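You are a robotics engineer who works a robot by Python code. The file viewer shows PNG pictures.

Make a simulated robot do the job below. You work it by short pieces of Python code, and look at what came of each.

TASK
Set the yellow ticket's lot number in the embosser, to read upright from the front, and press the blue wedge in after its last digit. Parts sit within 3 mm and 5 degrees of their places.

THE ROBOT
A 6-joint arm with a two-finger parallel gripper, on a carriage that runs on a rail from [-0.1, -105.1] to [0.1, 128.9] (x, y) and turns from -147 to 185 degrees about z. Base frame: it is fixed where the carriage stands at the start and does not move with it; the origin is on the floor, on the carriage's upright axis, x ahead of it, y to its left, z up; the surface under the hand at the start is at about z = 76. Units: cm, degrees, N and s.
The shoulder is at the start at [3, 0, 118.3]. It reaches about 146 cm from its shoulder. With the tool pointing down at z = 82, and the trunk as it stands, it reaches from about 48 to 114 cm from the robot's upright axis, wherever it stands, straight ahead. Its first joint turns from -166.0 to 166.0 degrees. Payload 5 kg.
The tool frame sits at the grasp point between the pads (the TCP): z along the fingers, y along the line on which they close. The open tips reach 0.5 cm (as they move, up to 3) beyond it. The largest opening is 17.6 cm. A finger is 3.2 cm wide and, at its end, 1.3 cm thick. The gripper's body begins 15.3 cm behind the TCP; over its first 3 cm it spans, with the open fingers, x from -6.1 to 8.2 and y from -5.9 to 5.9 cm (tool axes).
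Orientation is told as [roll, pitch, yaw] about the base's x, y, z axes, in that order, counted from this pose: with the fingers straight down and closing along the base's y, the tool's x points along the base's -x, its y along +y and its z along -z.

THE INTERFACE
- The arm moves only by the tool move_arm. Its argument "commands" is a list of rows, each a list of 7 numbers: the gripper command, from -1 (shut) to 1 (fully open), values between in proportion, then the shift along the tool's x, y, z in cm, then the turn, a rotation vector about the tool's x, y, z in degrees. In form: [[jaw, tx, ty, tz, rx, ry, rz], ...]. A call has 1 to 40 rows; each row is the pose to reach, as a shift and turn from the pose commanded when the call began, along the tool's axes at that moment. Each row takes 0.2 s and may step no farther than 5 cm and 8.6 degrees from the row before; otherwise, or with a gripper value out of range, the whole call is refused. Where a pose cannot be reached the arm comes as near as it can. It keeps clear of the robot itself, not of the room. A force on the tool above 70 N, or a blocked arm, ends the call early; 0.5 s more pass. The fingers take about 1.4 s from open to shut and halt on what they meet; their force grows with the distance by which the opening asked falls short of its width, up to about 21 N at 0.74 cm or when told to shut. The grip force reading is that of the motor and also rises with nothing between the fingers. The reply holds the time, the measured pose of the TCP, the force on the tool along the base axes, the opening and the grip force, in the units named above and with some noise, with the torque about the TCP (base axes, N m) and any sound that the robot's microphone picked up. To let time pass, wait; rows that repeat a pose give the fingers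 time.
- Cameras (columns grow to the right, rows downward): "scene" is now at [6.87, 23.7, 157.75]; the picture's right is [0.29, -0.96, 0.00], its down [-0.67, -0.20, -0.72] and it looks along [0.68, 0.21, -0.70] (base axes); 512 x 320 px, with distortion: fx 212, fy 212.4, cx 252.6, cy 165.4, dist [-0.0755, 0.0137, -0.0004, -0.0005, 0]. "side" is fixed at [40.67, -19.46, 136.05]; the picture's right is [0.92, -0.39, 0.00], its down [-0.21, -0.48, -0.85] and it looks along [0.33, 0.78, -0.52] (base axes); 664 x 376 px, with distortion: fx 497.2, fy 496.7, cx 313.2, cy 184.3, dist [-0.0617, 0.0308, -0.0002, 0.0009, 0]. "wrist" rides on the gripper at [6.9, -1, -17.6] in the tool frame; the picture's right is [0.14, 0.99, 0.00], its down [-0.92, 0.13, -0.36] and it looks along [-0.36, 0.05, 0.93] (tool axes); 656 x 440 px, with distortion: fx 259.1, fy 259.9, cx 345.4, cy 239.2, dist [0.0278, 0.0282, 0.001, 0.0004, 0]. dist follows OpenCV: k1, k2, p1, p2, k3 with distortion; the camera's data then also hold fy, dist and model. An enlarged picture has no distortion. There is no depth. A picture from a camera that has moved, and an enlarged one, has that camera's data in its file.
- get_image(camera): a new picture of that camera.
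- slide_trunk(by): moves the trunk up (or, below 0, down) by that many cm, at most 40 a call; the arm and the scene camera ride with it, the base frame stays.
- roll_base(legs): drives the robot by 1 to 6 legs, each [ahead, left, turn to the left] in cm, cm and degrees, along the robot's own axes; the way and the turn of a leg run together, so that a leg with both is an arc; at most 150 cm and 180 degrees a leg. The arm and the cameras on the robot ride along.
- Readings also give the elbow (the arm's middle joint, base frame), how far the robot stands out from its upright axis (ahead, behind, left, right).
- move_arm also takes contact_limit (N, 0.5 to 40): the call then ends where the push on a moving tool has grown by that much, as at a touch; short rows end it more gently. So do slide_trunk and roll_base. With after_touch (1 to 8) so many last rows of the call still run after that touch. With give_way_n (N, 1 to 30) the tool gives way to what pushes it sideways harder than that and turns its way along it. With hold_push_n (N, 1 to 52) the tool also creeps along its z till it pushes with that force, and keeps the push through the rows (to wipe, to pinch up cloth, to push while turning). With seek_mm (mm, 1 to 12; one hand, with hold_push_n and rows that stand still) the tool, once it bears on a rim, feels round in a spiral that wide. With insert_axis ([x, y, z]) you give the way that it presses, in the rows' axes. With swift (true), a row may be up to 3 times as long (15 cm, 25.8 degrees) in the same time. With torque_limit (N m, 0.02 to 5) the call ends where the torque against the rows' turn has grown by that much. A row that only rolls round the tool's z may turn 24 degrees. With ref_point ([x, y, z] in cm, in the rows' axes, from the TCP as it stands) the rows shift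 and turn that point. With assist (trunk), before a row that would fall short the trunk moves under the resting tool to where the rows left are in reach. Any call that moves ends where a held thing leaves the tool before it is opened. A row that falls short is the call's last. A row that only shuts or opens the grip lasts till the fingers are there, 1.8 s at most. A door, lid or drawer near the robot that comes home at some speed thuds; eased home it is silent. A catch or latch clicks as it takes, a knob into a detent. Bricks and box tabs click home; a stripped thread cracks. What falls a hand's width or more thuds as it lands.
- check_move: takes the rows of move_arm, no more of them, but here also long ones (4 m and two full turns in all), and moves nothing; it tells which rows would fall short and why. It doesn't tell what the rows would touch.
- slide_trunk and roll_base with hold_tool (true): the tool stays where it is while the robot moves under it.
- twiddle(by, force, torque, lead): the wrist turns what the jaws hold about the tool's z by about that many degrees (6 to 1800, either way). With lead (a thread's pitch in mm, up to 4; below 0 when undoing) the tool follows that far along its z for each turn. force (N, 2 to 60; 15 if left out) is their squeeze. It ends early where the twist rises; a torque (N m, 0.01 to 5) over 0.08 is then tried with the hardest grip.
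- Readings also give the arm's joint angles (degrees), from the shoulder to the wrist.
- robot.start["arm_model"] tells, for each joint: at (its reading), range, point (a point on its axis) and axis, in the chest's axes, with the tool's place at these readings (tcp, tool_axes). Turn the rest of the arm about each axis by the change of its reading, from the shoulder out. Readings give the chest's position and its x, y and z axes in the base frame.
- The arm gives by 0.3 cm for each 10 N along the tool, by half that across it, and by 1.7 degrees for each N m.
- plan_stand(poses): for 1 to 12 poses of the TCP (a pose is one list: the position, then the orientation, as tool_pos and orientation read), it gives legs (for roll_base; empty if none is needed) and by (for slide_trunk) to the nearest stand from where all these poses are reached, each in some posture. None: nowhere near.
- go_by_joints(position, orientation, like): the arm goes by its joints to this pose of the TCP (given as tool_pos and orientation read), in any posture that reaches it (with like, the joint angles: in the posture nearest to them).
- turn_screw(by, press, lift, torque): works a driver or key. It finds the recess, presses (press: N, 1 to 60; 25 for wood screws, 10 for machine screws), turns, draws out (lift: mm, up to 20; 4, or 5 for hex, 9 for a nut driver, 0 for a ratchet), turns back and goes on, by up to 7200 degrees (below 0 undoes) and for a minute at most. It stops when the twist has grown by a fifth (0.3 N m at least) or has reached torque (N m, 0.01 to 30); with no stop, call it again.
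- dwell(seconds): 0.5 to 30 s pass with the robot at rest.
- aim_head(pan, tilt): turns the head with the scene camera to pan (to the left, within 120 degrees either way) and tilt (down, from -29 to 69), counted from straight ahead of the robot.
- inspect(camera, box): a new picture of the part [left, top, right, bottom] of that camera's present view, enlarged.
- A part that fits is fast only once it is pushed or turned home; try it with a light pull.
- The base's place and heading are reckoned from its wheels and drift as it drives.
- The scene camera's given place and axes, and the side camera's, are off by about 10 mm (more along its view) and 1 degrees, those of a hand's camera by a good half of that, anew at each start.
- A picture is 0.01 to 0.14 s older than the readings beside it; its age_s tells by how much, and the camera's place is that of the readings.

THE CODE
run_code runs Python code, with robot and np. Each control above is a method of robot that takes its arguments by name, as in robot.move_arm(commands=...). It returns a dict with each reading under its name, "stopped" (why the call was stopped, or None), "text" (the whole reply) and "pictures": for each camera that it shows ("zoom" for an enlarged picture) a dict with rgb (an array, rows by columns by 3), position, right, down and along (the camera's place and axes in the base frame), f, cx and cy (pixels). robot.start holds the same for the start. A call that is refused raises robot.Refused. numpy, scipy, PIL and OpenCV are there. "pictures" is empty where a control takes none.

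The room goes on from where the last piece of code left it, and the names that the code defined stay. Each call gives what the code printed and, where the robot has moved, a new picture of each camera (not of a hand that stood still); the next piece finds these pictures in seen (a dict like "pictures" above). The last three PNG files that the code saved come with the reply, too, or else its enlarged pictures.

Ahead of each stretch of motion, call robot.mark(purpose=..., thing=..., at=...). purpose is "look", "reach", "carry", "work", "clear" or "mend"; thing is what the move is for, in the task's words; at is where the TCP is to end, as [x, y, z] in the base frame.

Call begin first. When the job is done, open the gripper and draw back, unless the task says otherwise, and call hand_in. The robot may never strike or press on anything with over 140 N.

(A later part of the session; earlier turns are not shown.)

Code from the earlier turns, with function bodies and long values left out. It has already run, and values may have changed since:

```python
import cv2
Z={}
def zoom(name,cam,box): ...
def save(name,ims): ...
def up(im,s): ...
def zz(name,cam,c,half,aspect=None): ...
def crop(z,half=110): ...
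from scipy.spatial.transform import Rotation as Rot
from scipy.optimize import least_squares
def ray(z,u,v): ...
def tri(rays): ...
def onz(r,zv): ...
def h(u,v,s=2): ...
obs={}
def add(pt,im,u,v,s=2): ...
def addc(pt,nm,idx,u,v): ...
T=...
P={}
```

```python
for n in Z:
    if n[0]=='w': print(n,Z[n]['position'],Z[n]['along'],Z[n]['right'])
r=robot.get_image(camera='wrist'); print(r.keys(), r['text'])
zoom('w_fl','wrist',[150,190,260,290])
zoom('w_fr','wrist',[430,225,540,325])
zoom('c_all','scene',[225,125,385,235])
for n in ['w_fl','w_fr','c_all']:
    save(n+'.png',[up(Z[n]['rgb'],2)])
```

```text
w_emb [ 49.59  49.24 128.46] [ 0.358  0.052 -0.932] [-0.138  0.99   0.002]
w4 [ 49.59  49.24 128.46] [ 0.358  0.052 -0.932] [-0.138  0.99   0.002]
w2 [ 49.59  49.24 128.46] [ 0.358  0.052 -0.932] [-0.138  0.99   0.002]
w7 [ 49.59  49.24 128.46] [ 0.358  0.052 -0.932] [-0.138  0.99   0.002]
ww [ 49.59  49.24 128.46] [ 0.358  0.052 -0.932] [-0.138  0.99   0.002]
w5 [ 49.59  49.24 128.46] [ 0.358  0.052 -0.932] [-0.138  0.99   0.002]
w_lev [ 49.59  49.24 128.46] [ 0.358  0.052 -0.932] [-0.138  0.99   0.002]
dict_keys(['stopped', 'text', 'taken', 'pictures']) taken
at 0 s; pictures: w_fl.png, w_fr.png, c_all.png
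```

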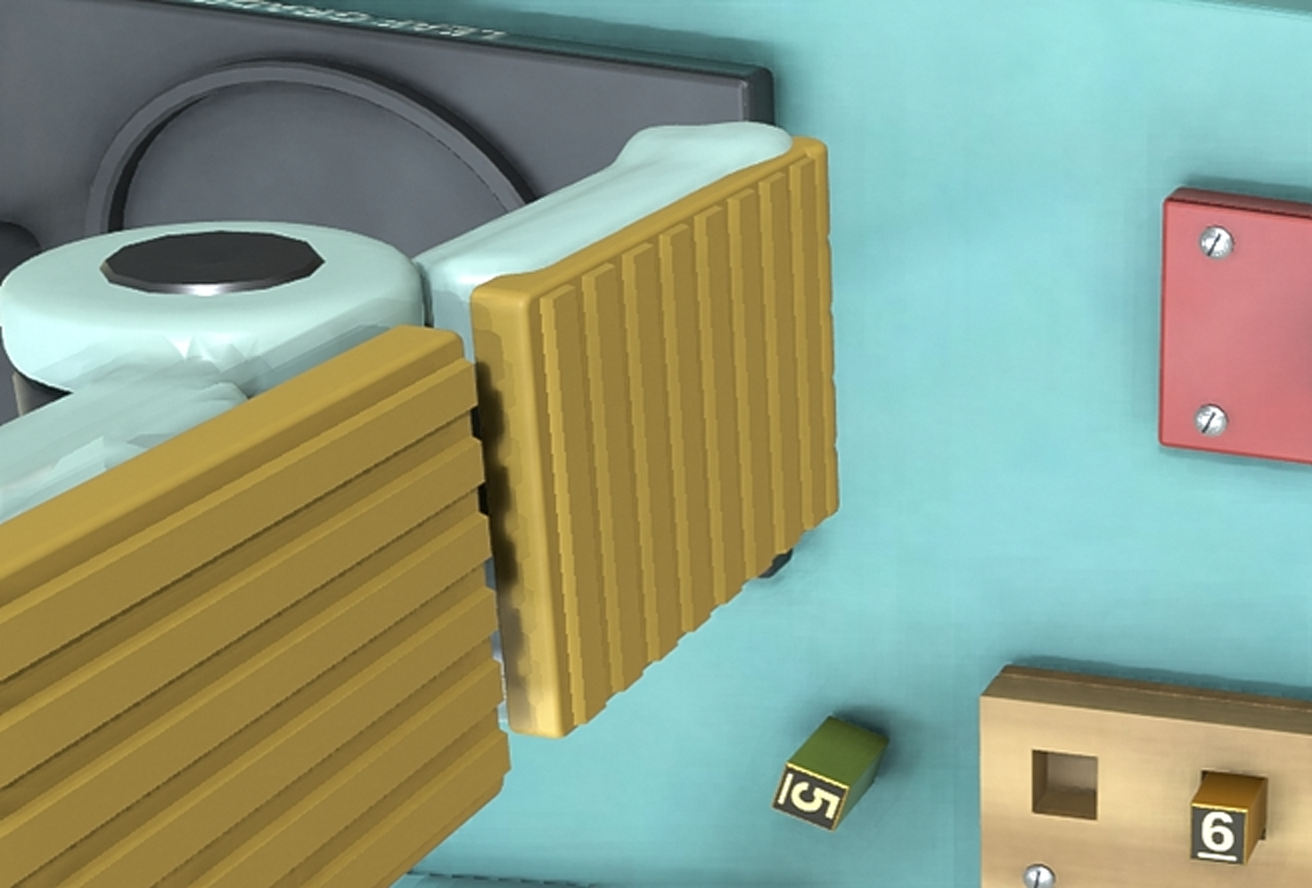

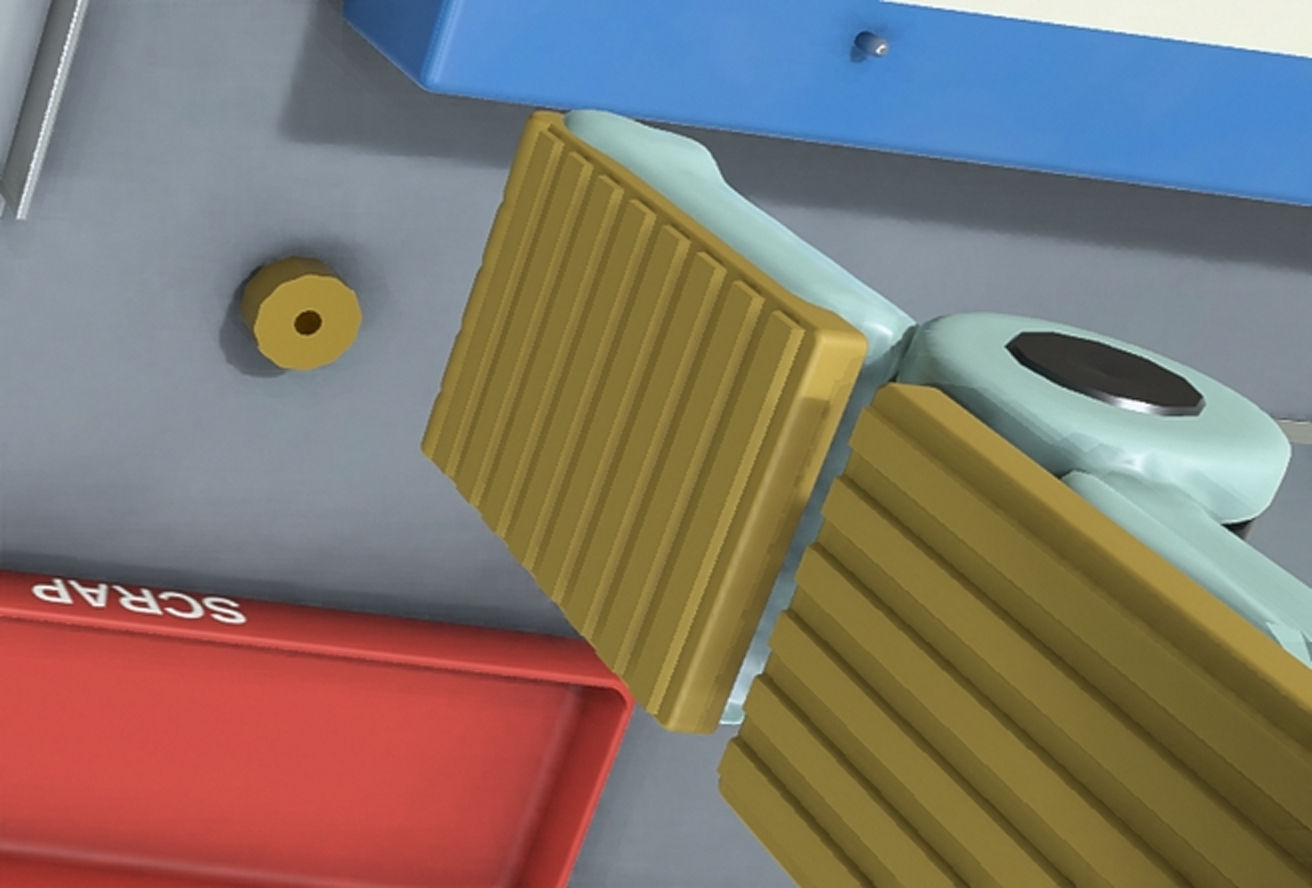

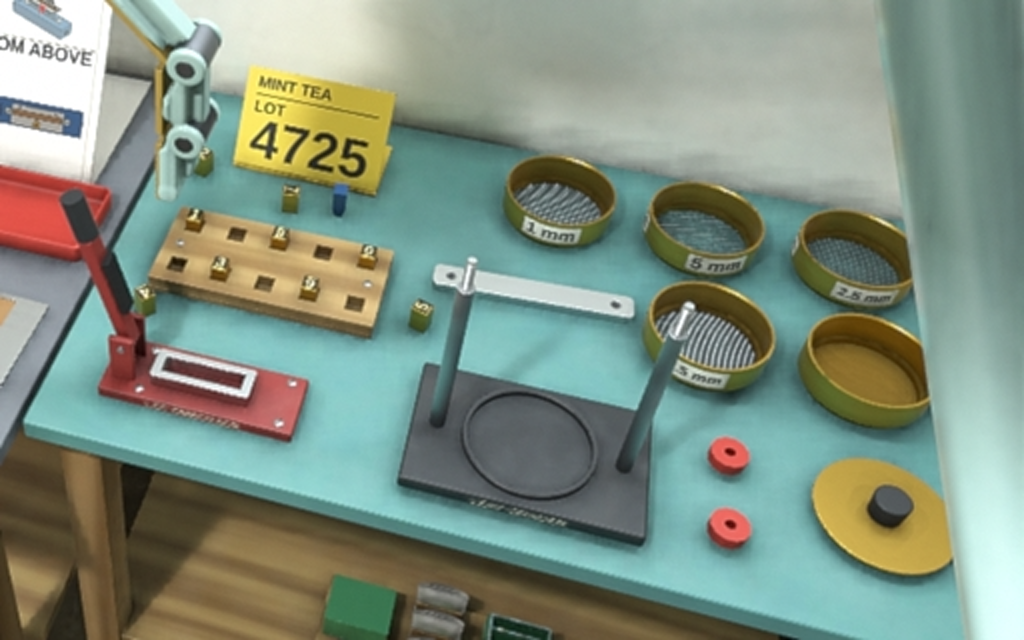

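```python
R0=np.array([[-1,0,0],[0,1,0],[0,0,-1.]])
def Rof(o): return Rot.from_euler('xyz',o,degrees=True).as_matrix()@R0
p_start=np.array(robot.start['tool_pos']);R_start=Rof(robot.start['orientation'])
w0=robot.start['pictures']['wrist']
def camR(z): 
    M=np.stack([z['right'],z['down'],z['along']],1);U,_,Vt=np.linalg.svd(M);return U@Vt
print(R_start.T@(w0['position']-p_start)); print(R_start.T@camR(w0))
HE_t=R_start.T@(w0['position']-p_start); HE_R=R_start.T@camR(w0)
def addm(pt,**kw):
    for im,uv in kw.items(): add(pt,im,*uv)
addm('levtop',s_lev=(529,57),w_lev=(1004,435),c_lev=(237,149))
addm('rsL',s_lev=(940,456),w_lev=(797,542),c_lev=(442,233))
addm('rsR',w_lev=(207,473),c_lev=(796,311))
addm('rFL',s_lev=(804,466),w_lev=(864,405),c_lev=(383,299))
addm('rFR',w_lev=(160,320),c_lev=(805,394))
addm('rBR',w_lev=(161,603),c_lev=(846,249))
addm('rBL',w_lev=(827,675),c_lev=(446,167))
addm('tkR',w_lev=(283,803),c_lev=(812,142),s_wd=(893,533))
addm('tkL',w_lev=(722,858),c_lev=(544,90))
addm('post',s_lev=(1052,553),c_lev=(994,268))
addm('padtop',s_lev=(537,252),w_lev=(868,257))
addm('pin',s_lev=(524,490),w_lev=(845,71),c_lev=(329,437))
addm('nut',s_lev=(410,225),w_fr=(308,321))
addm('wb0',s_wd=(537,467),w_lev=(386,717))
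addm('wb1',s_wd=(573,497),w_lev=(363,716))
addc('7b','s7',2,818,232);addc('7b','w7',2,958,115)
addc('7c','s7',2,889,285);addc('7c','w7',2,875,115)
tobs=[] # tool-frame points: (img,u,v, sx, sy, key)
def addt(im,u,v,sx,sy,key,s=2): tobs.append((im,)+h(u,v,s)+(sx,sy,key))
addt('w_fl',828,143,1,-1,'tip0');addt('w_fl',838,510,-1,-1,'tip0');addt('w_fr',531,114,1,1,'tip0');addt('w_fr',421,448,-1,1,'tip0')
addt('s_gr',484,411,1,1,'tip0');addt('s_gr',609,398,-1,1,'tip0')
TP={n:(p_start,R_start) for n in Z}
GAP={'tip0':17.6}
def camid(n): return n[0]
def corr(z,c):
    Rn=camR(z); Rt=Rn@Rot.from_rotvec(np.radians(c[3:])).as_matrix()
    o=dict(z);o['position']=np.array(z['position'])+Rn@c[:3];o['right'],o['down'],o['along']=Rt.T
    return o
def proj(z,X):
    d=np.asarray(X)-z['position'];zz_=d@z['along']
    return np.stack([z['cx']+z['f']*(d@z['right'])/zz_,z['cy']+z['f']*(d@z['down'])/zz_],-1)
def BA(verbose=True):
    names=[k for k in obs if len(obs[k])>=2];keys=sorted({t[5] for t in tobs})
    X0=np.array([tri([ray(Z[n],u,v) for n,u,v in obs[k]])[0] for k in names])
    x0=np.concatenate([np.zeros(18),X0.ravel(),[1.45],np.ones(len(keys))])
    ims={o[0] for k in names for o in obs[k]}|{t[0] for t in tobs}
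    def f(x):
        C=dict(zip('wsc',x[:18].reshape(3,6)));X=dict(zip(names,x[18:18+3*len(names)].reshape(-1,3)))
        hw=x[18+3*len(names)];zt=dict(zip(keys,x[19+3*len(names):]))
        cz={n:corr(Z[n],C[camid(n)]) for n in ims}
        r=[]
        for k in names:
            for n,u,v in obs[k]: r+=list((proj(cz[n],X[k])-[u,v])/0.7)
        for n,u,v,sx,sy,key in tobs:
            p,R=TP[n];r+=list((proj(cz[n],p+R@[sx*hw,sy*GAP[key]/2,zt[key]])-[u,v])/2.5)
        r+=list(C['w']/[.35,.35,.5,.35,.35,.35])+list(C['s']/[.6,.6,1,.6,.6,.6])+list(C['c']/[.6,.6,1,.6,.6,.6])
        for g in [['iFL','iBL','iBR','iFR'],['sFL','sBL','sBR','sFR'],['rFL','rFR','rBR','rBL'],[a+'_%d'%j for a in '4275' for j in range(4)]]:
            zz_=np.array([X[k][2] for k in g]);r+=list((zz_-zz_.mean())/0.02)
        r.append((zt['tip0']-0.5)/0.1)
        return np.array(r)
    s=least_squares(f,x0,loss='soft_l1')
    x=s.x;C=dict(zip('wsc',x[:18].reshape(3,6)));X=dict(zip(names,x[18:18+3*len(names)].reshape(-1,3)))
    print('cost',s.cost,len(s.fun),C,x[18+3*len(names):])
    return C,X
CC,X=BA()
for k,v in X.items(): print(k,v)
```

```text
[  6.988  -0.962 -17.582]
[[ 0.14  -0.923 -0.358]
 [ 0.99   0.13   0.051]
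 [-0.001 -0.362  0.932]]
cost 26.817573759585443 265 {'w': array([-0.004, -0.178,  0.125,  0.026, -0.444,  0.263]), 's': array([-0.805,  0.334,  0.453, -0.094,  0.323, -0.388]), 'c': array([ 0.296,  0.308,  1.182,  0.215, -0.373, -0.07 ])} [1.578 0.47 ]
iFL [67.841 46.396 78.378]
iBL [69.562 46.397 78.363]
iBR [69.523 39.343 78.371]
iFR [67.828 39.355 78.372]
sFL [66.49  47.892 77.061]
sBL [70.926 47.892 77.061]
sBR [70.883 35.657 77.058]
sFR [66.476 35.685 77.05 ]
4_0 [77.093 50.83  78.365]
4_1 [76.055 51.74  78.357]
4_2 [74.983 50.59  78.362]
4_3 [76.027 49.682 78.36 ]
2_0 [95.498 52.239 78.364]
2_1 [95.076 50.954 78.367]
2_2 [96.594 50.449 78.358]
2_3 [97.048 51.762 78.353]
7_0 [93.874 42.359 78.351]
7_1 [92.48  42.148 78.352]
7_2 [92.697 40.593 78.362]
7_3 [94.074 40.743 78.378]
w_0 [95.    37.465 78.829]
w_1 [93.436 37.292 78.828]
w_2 [93.569 36.053 78.831]
w_3 [95.129 36.185 78.855]
5_0 [80.71  25.974 78.366]
5_1 [82.025 25.524 78.351]
5_2 [82.537 27.024 78.357]
5_3 [81.2   27.448 78.374]
levtop [68.695 53.344 95.466]
rsL [83.657 49.832 77.678]
rsR [83.616 31.827 77.677]
rFL [78.73  51.296 77.5  ]
rFR [78.658 30.385 77.497]
rBR [88.689 30.331 77.498]
rBL [88.609 51.297 77.496]
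tkR [97.542 33.726 75.836]
tkL [98.209 48.691 75.493]
post [70.136 23.228 96.239]
padtop [67.889 50.427 89.861]
pin [66.9   49.472 81.056]
nut [71.211 73.458 77.377]
wb0 [93.578 37.067 75.796]
wb1 [93.667 36.301 75.771]
7b [92.503 42.137 75.862]
7c [92.738 40.597 75.857]
at 0 s; pictures: none, as the robot has not moved
```

```python
z=zoom('c_body','scene',[180,68,256,128])
zc=corr(z,CC['c'])
im=up(z['rgb'],3).copy()
def pp(zc,Xw,s): 
    q=(proj(zc,Xw)+0.5)*s-0.5; return tuple(int(round(a)) for a in q)
def drawbox(im,zc,p,R,lo,hi,s,col):
    import itertools
    cs=[np.array(c) for c in itertools.product(*zip(lo,hi))]
    for i,a in enumerate(cs):
        for b in cs[i+1:]:
            if np.sum(a!=b)==1: cv2.line(im,pp(zc,p+R@a,s),pp(zc,p+R@b,s),col,1,cv2.LINE_AA)
drawbox(im,zc,p_start,R_start,[-6.1,-5.9,-18.3],[6.1,5.9,-15.3],3,(255,0,0))
cv2.circle(im,pp(zc,p_start+R_start@HE_t,3),5,(0,255,0),1)
save('body.png',[im])
```

```text
at 0 s; pictures: body.png
```

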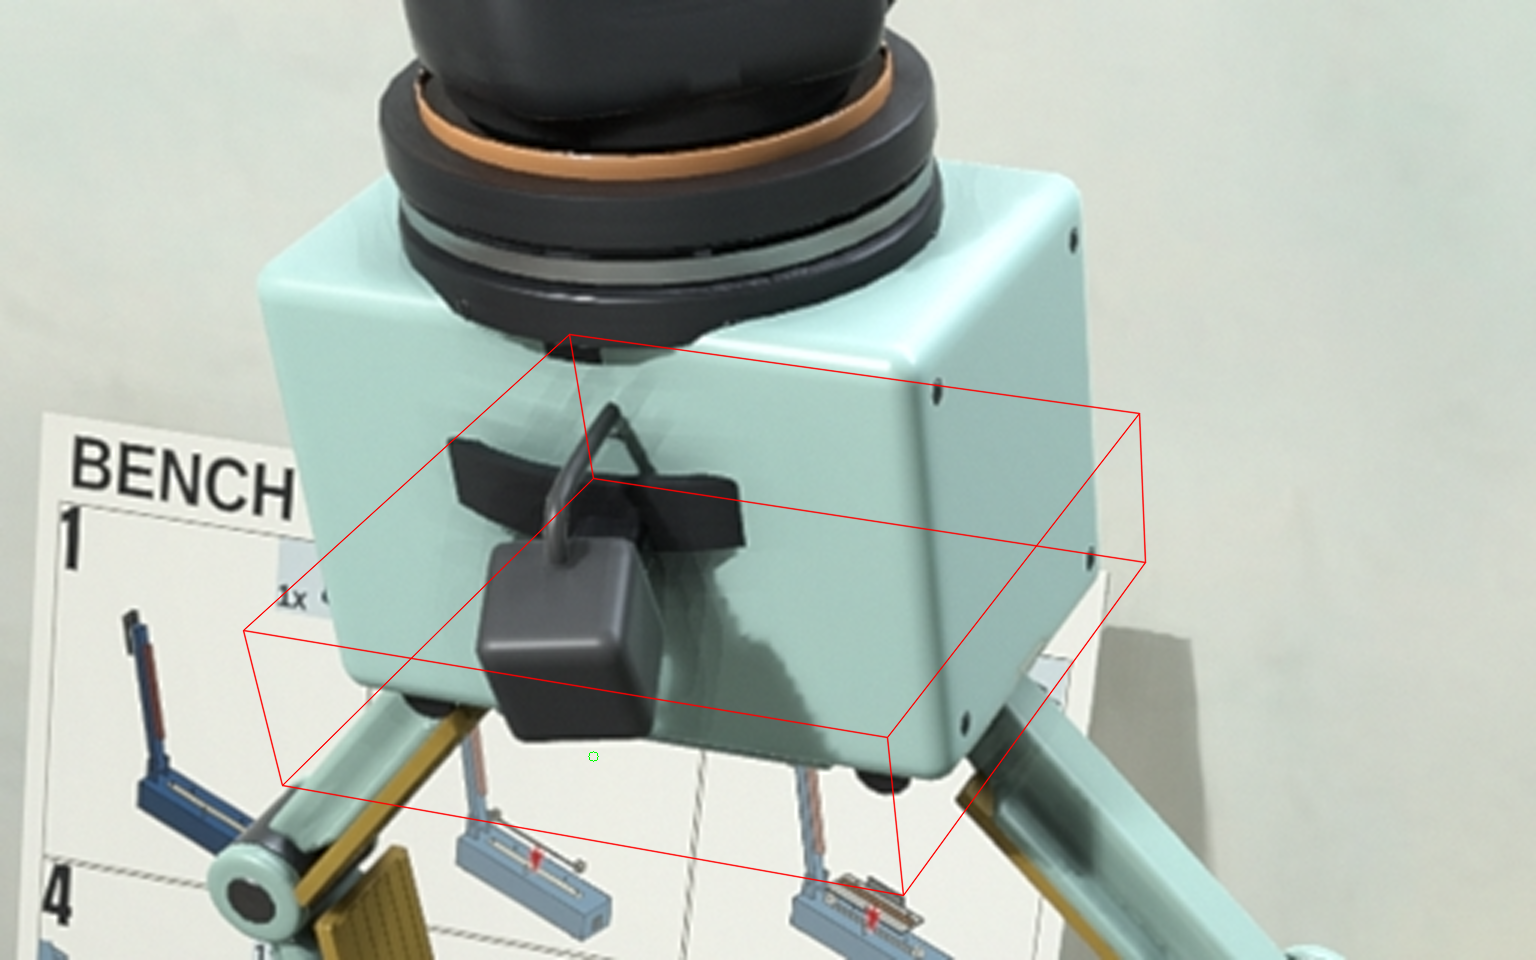

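```python
from scipy.special import comb
cmd={'p':np.array([56.6,50.2,110.88]),'yaw':0.0,'g':1.0}
def Ry(yaw): return Rof([0,0,yaw])
def jaw(gap): return max(-1,min(1,gap/8.8-1))
last={}
def send(poses,**kw):
    R=Ry(cmd['yaw']);rows=[]
    for p,yaw,g in poses:
        rv=np.degrees(Rot.from_matrix(R.T@Ry(yaw)).as_rotvec())
        rv=np.array([0,0,-(yaw-cmd['yaw'])])
        rows.append([float(g)]+[float(a) for a in R.T@(np.array(p)-cmd['p'])]+[float(a) for a in rv])
    if kw.pop('check',False): return robot.check_move(commands=rows)
    r=robot.move_arm(commands=rows,**kw)
    if r['stopped'] is None: cmd.update(p=np.array(poses[-1][0],float),yaw=poses[-1][1],g=poses[-1][2])
    else: cmd.update(p=np.array(r['tool_pos']),yaw=r['orientation'][2],g=poses[-1][2])
    last.clear();last.update(r)
    print({k:r[k] for k in ['stopped','time_s','tool_pos','orientation','wrist_force','torque','finger_gap','grip_force']},'cmd',cmd['p'],round(cmd['yaw'],2))
    if r['stopped']: print(r['text'])
    return r
def sm(t): t=np.clip(t,0,1); return t*t*(3-2*t)
def curve(ctrl,yaw=None,g=None,yspan=(0,1),gspan=(0,0.6),v=4.0,w=8.0):
    ctrl=np.array([cmd['p']]+[np.array(c,float) for c in ctrl]);n=len(ctrl)-1
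    yaw=cmd['yaw'] if yaw is None else yaw; g=cmd['g'] if g is None else g
    t=np.linspace(0,1,400);B=sum(comb(n,i)*(t**i*(1-t)**(n-i))[:,None]*ctrl[i] for i in range(n+1))
    s=np.r_[0,np.cumsum(np.linalg.norm(np.diff(B,axis=0),axis=1))];s=s/max(s[-1],1e-9) if s[-1]>0 else t
    def ease(u,a=0.25):
        u=np.clip(u,0,1);k=1/(1-a)
        return np.where(u<a,k*u*u/(2*a),np.where(u>1-a,1-k*(1-u)**2/(2*a),k*(u-a/2)))
    for N in range(2,41):
        u=np.arange(N+1)/N;e=ease(u)
        Pp=np.stack([np.interp(e,s,B[:,i]) for i in range(3)],1)
        Y=cmd['yaw']+(yaw-cmd['yaw'])*ease((u-yspan[0])/(yspan[1]-yspan[0]),0.15)
        G=cmd['g']+(g-cmd['g'])*np.clip((u-gspan[0])/(gspan[1]-gspan[0]),0,1)
        if np.linalg.norm(np.diff(Pp,axis=0),axis=1).max()<=v and np.abs(np.diff(Y)).max()<=w: break
    return [(Pp[i],float(Y[i]),float(G[i])) for i in range(1,N+1)]
def pose_of(k,X):
    c=np.array([X[k+'_%d'%j] for j in range(4)]);m=c.mean(0)
    u=(c[2]+c[3]-c[0]-c[1])/2; r_=(c[1]+c[2]-c[0]-c[3])/2
    a1=np.arctan2(u[1],u[0]);a2=np.arctan2(r_[1],r_[0])+np.pi/2
    return m,np.degrees(np.angle(np.exp(1j*a1)+np.exp(1j*a2))),np.linalg.norm(u),np.linalg.norm(r_)
for k in '4725w': print(k,pose_of(k,X))
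m,a,_,_=pose_of('4',X)
ps=curve([[m[0],m[1],110],[m[0],m[1],105],[m[0],m[1],86]],yaw=90+a,g=jaw(3.4),yspan=(0,0.7),gspan=(0,0.45))
for p in ps: print(p)
print(send(ps,check=True)['text'])
```

```text
4 (array([76.04 , 50.71 , 78.361]), np.float64(-132.03243783622125), np.float64(1.5689699087787847), np.float64(1.3816369907137291))
7 (array([93.281, 41.461, 78.361]), np.float64(-82.56230714333324), np.float64(1.5991632297041223), np.float64(1.3971404707272466))
2 (array([96.054, 51.351, 78.36 ]), np.float64(-18.194843333724556), np.float64(1.611218594300515), np.float64(1.3709655615951735))
5 (array([81.618, 26.493, 78.362]), np.float64(71.57242957513104), np.float64(1.5690400614933218), np.float64(1.3962701085327427))
w (array([94.284, 36.749, 78.836]), np.float64(-84.23887709368567), np.float64(1.2661550110837612), np.float64(1.5691189630337525))
(array([ 57.202,  50.216, 110.851]), -1.9904973983070746, 0.7241647241647242)
(array([ 59.006,  50.263, 110.742]), -7.15937127979593, 0.4483294483294483)
(array([ 62.007,  50.342, 110.466]), -12.593429177174242, 0.17249417249417232)
(array([ 65.833,  50.442, 109.837]), -18.027487074552553, -0.10334110334110336)
(array([ 69.551,  50.54 , 108.627]), -23.461544971930866, -0.37917637917637936)
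(array([ 72.726,  50.623, 106.377]), -28.895602869309187, -0.6136363636363638)
(array([ 74.69 ,  50.675, 103.018]), -34.329660766687496, -0.6136363636363638)
(array([75.57 , 50.698, 99.206]), -39.62393598426969, -0.6136363636363638)
(array([75.91 , 50.707, 95.304]), -42.012532862238174, -0.6136363636363638)
(array([76.018, 50.71 , 91.425]), -42.03243783622125, -0.6136363636363638)
(array([76.038, 50.71 , 88.411]), -42.03243783622125, -0.6136363636363638)
(array([76.04 , 50.71 , 86.603]), -42.03243783622125, -0.6136363636363638)
(array([76.04, 50.71, 86.  ]), -42.03243783622125, -0.6136363636363638)
every row is in reach
at 0 s; pictures: scene, wrist, side
```

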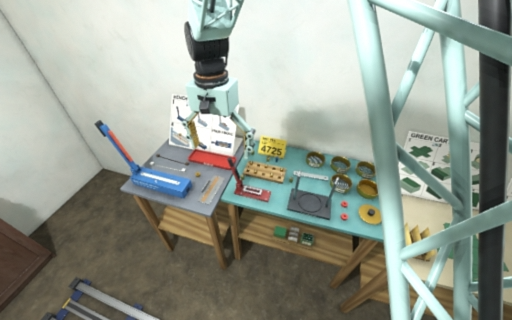

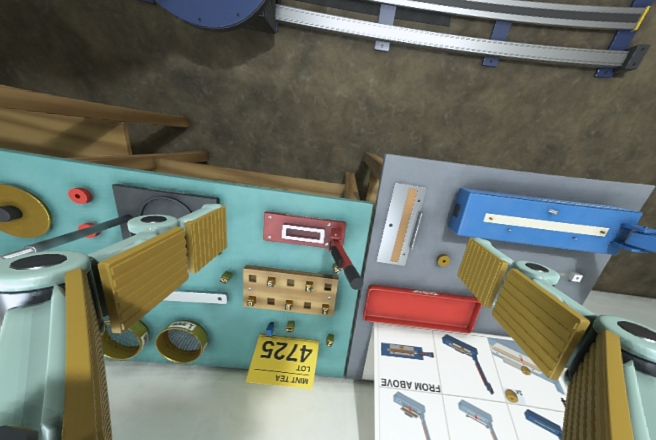

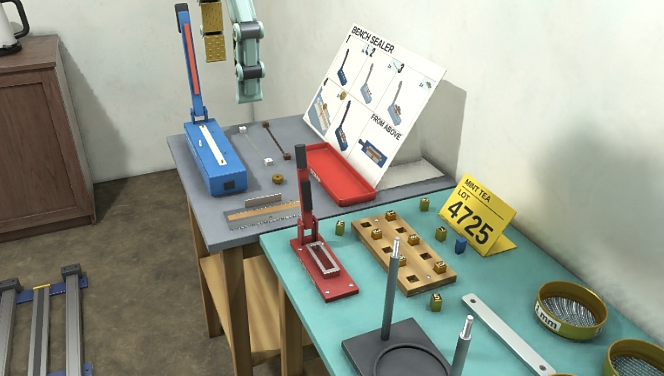

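```python
robot.mark(purpose='reach',thing='type 4',at=[76.04,50.71,80.5])
r=send(ps)
print(r['text'])
def look(name,cam,Xw,half=None,zoomf=6):
    z=corr(robot.get_image(camera=cam)['pictures'][cam],CC[name[0]])
    d=np.asarray(Xw)-z['position'];R=camR(z);pc=R.T@d
    K=np.array([[z['f'],0,z['cx']],[0,z.get('fy',z['f']),z['cy']],[0,0,1]])
    uv=cv2.projectPoints(pc[None],np.zeros(3),np.zeros(3),K,np.array(z['dist']))[0].ravel()
    H,Wd,_=z['rgb'].shape;hw=Wd/zoomf/2;hh=H/zoomf/2
    u=np.clip(uv[0],hw,Wd-hw);v=np.clip(uv[1],hh,H-hh)
    zz_=zoom(name,cam,[int(round(a)) for a in (u-hw,v-hh,u+hw,v+hh)])
    zw=robot.get_image(camera='wrist')['pictures']['wrist']
    Rt=camR(zw)@HE_R.T;TP[name]=(np.array(zw['position'])-Rt@HE_t,Rt)
    return zz_
def show(*names,s=2):
    for n in names: save(n+'.png',[up(Z[n]['rgb'],s)])
look('w1a','wrist',[76.04,50.71,80],zoomf=4)
look('s1a','side',[76.04,50.71,81],zoomf=5)
look('w1b','wrist',[68.7,43,78.4],zoomf=4)
print(TP['w1a'])
show('w1a','s1a','w1b')
```

```text
{'stopped': None, 'time_s': 3.0, 'tool_pos': [76.03, 50.85, 85.88], 'orientation': [-0.1, 0.0, -42.0], 'wrist_force': [0.0, 0.5, -0.4], 'torque': [-0.02, 0.0, 0.04], 'finger_gap': 3.46, 'grip_force': 0.1} cmd [76.04 50.71 86.  ] -42.03
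time_s: 3.0
tool_pos: [76.03, 50.85, 85.88]
orientation: [-0.1, 0.0, -42.0]
wrist_force: [0.0, 0.5, -0.4]
torque: [-0.02, 0.0, 0.04]
finger_gap: 3.46
grip_force: 0.1
joint angles: [-34.8, 54.4, 0.0, 85.9, -0.1, 39.8, 76.9]
elbow: [48.34, 31.69, 152.29]
joints allow a turn about the tool's z of: [90.0, -250.0]
trunk travel left (down, up): [-15.0, 20.0]
robot x, y, heading: [0.09, 0.08, 0.3]
stands out: [83.3, 24.7, 154.3, 125.8]
chest position: [-0.03, 0.04, 118.3]
chest axes: [[1.0, 0.0, -0.0001], [0.0, 1.0, -0.0002], [0.0001, 0.0002, 1.0]]
head pan, tilt: [16.9, 44.3]
(array([76.062, 50.59 , 85.938]), array([[-0.743,  0.669,  0.   ],
       [ 0.669,  0.743, -0.005],
       [-0.003, -0.003, -1.   ]]))
at 3 s; pictures: scene, wrist, side, w1a.png, s1a.png, w1b.png
```

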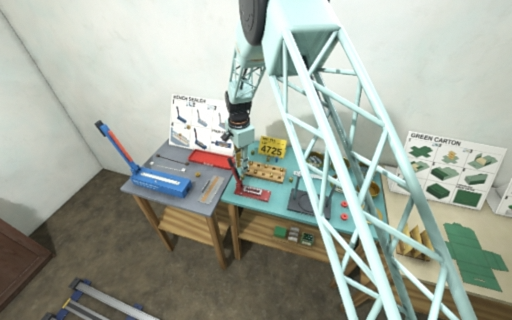

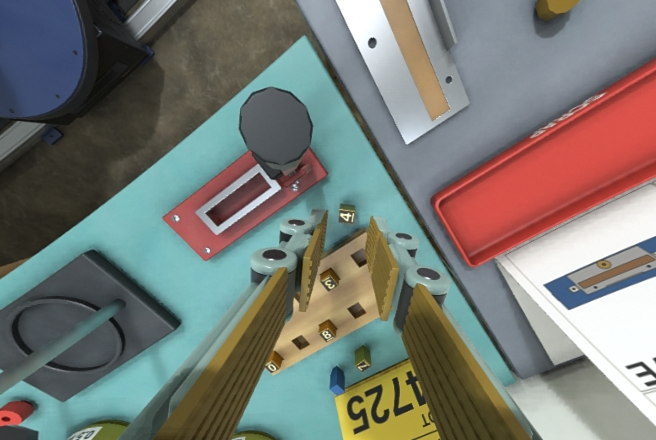

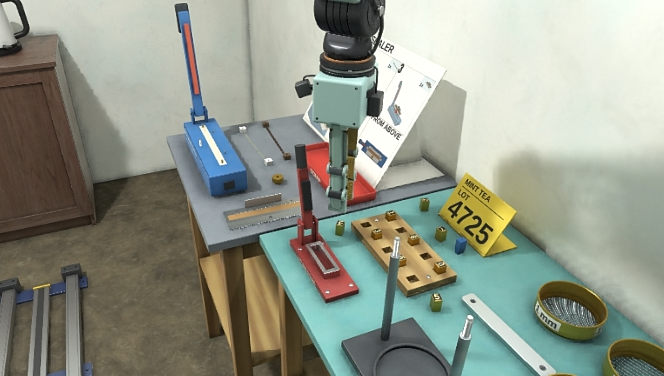

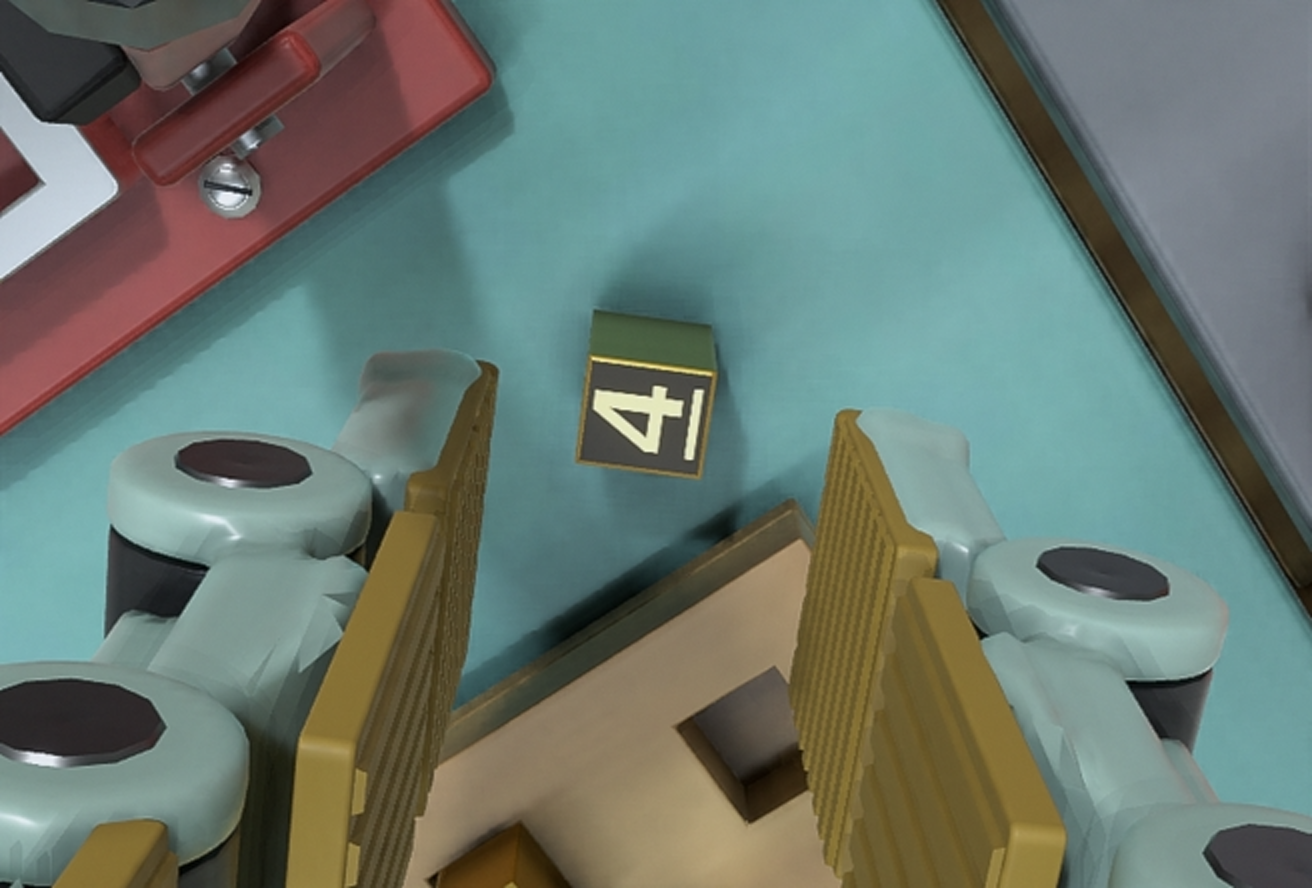

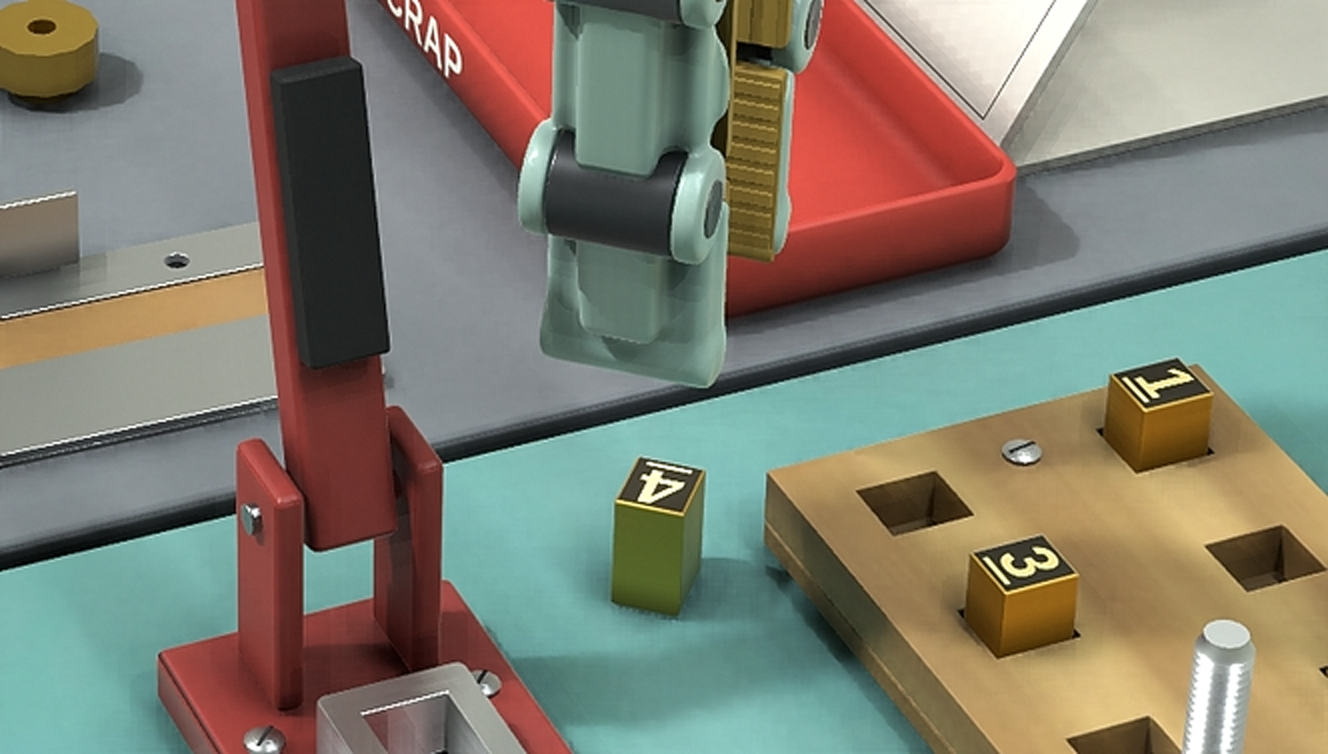

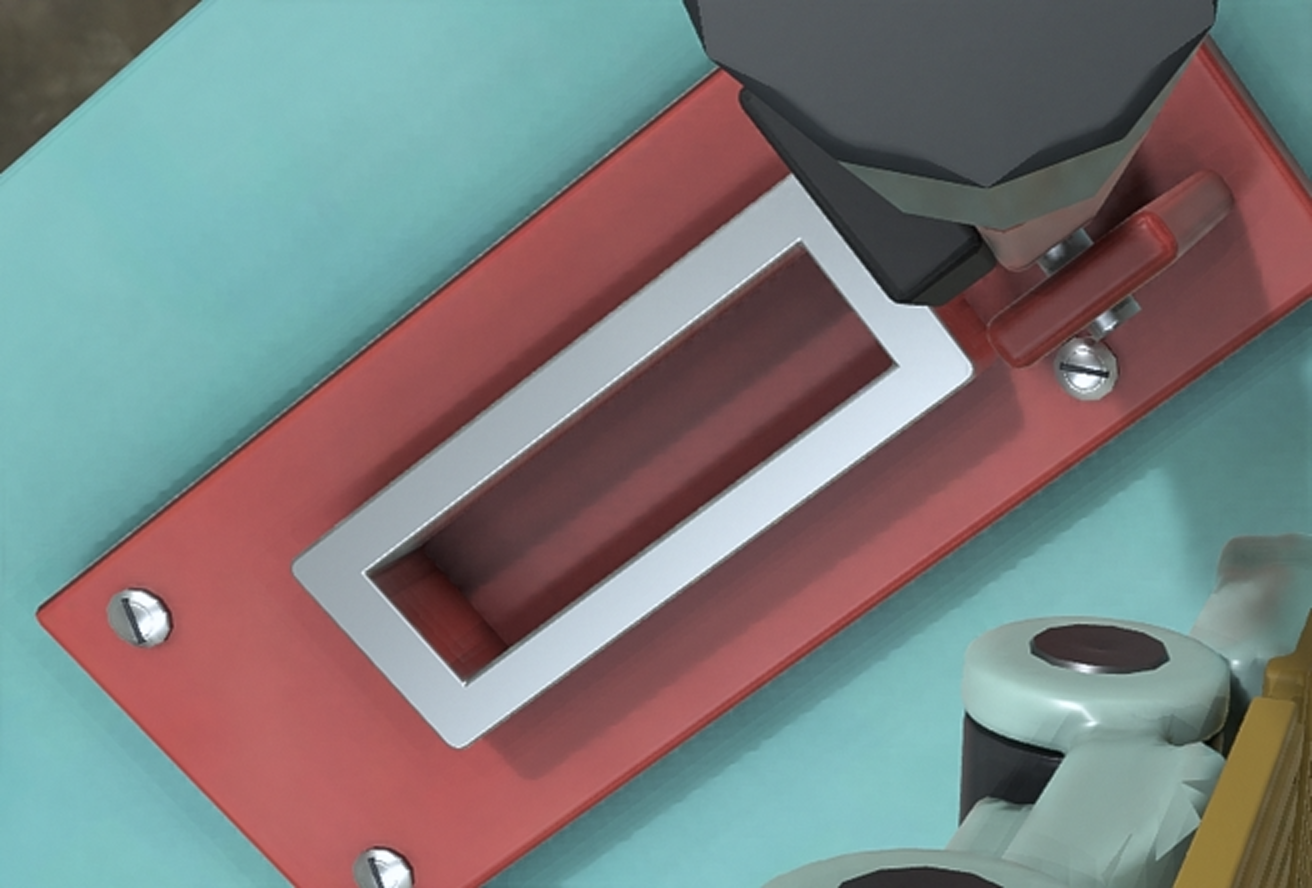

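```python
def tp(zw):
    Rt=camR(zw)@HE_R.T;return np.array(zw['position'])-Rt@HE_t, Rot.from_matrix(Rt@R0.T).as_euler('xyz',degrees=True)
print(tp(r['pictures']['wrist']),r['pictures']['wrist']['age_s'])
print(tp(seen['wrist']))
for n in ['w1a','w1b']: print(tp(Z[n]))
for i in range(3): print(tp(robot.get_image(camera='wrist')['pictures']['wrist']))
for n in ['w1a','w1b','s1a']:
    zc=corr(Z[n],CC[n[0]])
    print(n,{k:np.round((proj(zc,X[k])+.5)*2-.5) for k in ['4_0','4_1','4_2','4_3','iFL','iBL','iBR','iFR','sBL','sFR','rFL']})
```

```text
Traceback (most recent call last):
  File "code12", line 3, in <module>
    print(tp(r['pictures']['wrist']),r['pictures']['wrist']['age_s'])
             ~~~~~~~~~~~~~^^^^^^^^^
KeyError: 'wrist'
at 3 s; pictures: none, as the robot has not moved
```

```python
print(tp(seen['wrist']))
for n in ['w1a','w1b']: print(tp(Z[n]))
for i in range(3): print(tp(robot.get_image(camera='wrist')['pictures']['wrist']))
for n in ['w1a','w1b','s1a']:
    zc=corr(Z[n],CC[n[0]])
    print(n,{k:np.round((proj(zc,X[k])+.5)*2-.5) for k in ['4_0','4_1','4_2','4_3','iFL','iBL','iBR','iFR','sBL','sFR','rFL']})
print(seen['scene']['position'],Z['c_emb']['position'],seen['scene']['along'],Z['c_emb']['along'])
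```

```text
(array([76.062, 50.59 , 85.938]), array([ -0.186,  -0.184, -41.985]))
(array([76.062, 50.59 , 85.938]), array([ -0.186,  -0.184, -41.985]))
(array([76.062, 50.59 , 85.938]), array([ -0.186,  -0.184, -41.985]))
(array([76.062, 50.59 , 85.938]), array([ -0.186,  -0.184, -41.985]))
(array([76.062, 50.59 , 85.938]), array([ -0.186,  -0.184, -41.985]))
(array([76.062, 50.59 , 85.938]), array([ -0.186,  -0.184, -41.985]))
w1a {'4_0': array([712., 464.]), '4_1': array([727., 358.]), '4_2': array([601., 339.]), '4_3': array([589., 446.]), 'iFL': array([-42.,  43.]), 'iBL': array([ 54., 165.]), 'iBR': array([-376.,  479.]), 'iFR': array([-472.,  371.]), 'sBL': array([243., 170.]), 'sFR': array([-694.,  414.]), 'rFL': array([809., 523.])}
w1b {'4_0': array([1574.,  649.]), '4_1': array([1589.,  542.]), '4_2': array([1461.,  523.]), '4_3': array([1449.,  631.]), 'iFL': array([811., 223.]), 'iBL': array([908., 347.]), 'iBR': array([473., 664.]), 'iFR': array([376., 555.]), 'sBL': array([1099.,  352.]), 'sFR': array([151., 599.]), 'rFL': array([1672.,  710.])}
s1a {'4_0': array([706., 470.]), '4_1': array([639., 457.]), '4_2': array([615., 501.]), '4_3': array([683., 514.]), 'iFL': array([362., 713.]), 'iBL': array([448., 692.]), 'iBR': array([608., 927.]), 'iFR': array([519., 951.]), 'sBL': array([481., 683.]), 'sFR': array([ 534., 1168.]), 'rFL': array([768., 474.])}
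[  6.89  23.72 157.75] [  6.87  23.7  157.75] [ 0.685  0.208 -0.699] [ 0.685  0.208 -0.698]
at 3 s; pictures: none, as the robot has not moved
```

```python
look('w1c','wrist',[91,39,78.4],zoomf=4)
look('w1d','wrist',TP['w1a'][0]+TP['w1a'][1]@[0,0,2.5],zoomf=6)
look('s1b','side',[76,50.7,96],zoomf=2.5)
show('w1c','w1d','s1b')
```

```text
at 3 s; pictures: w1c.png, w1d.png, s1b.png
```

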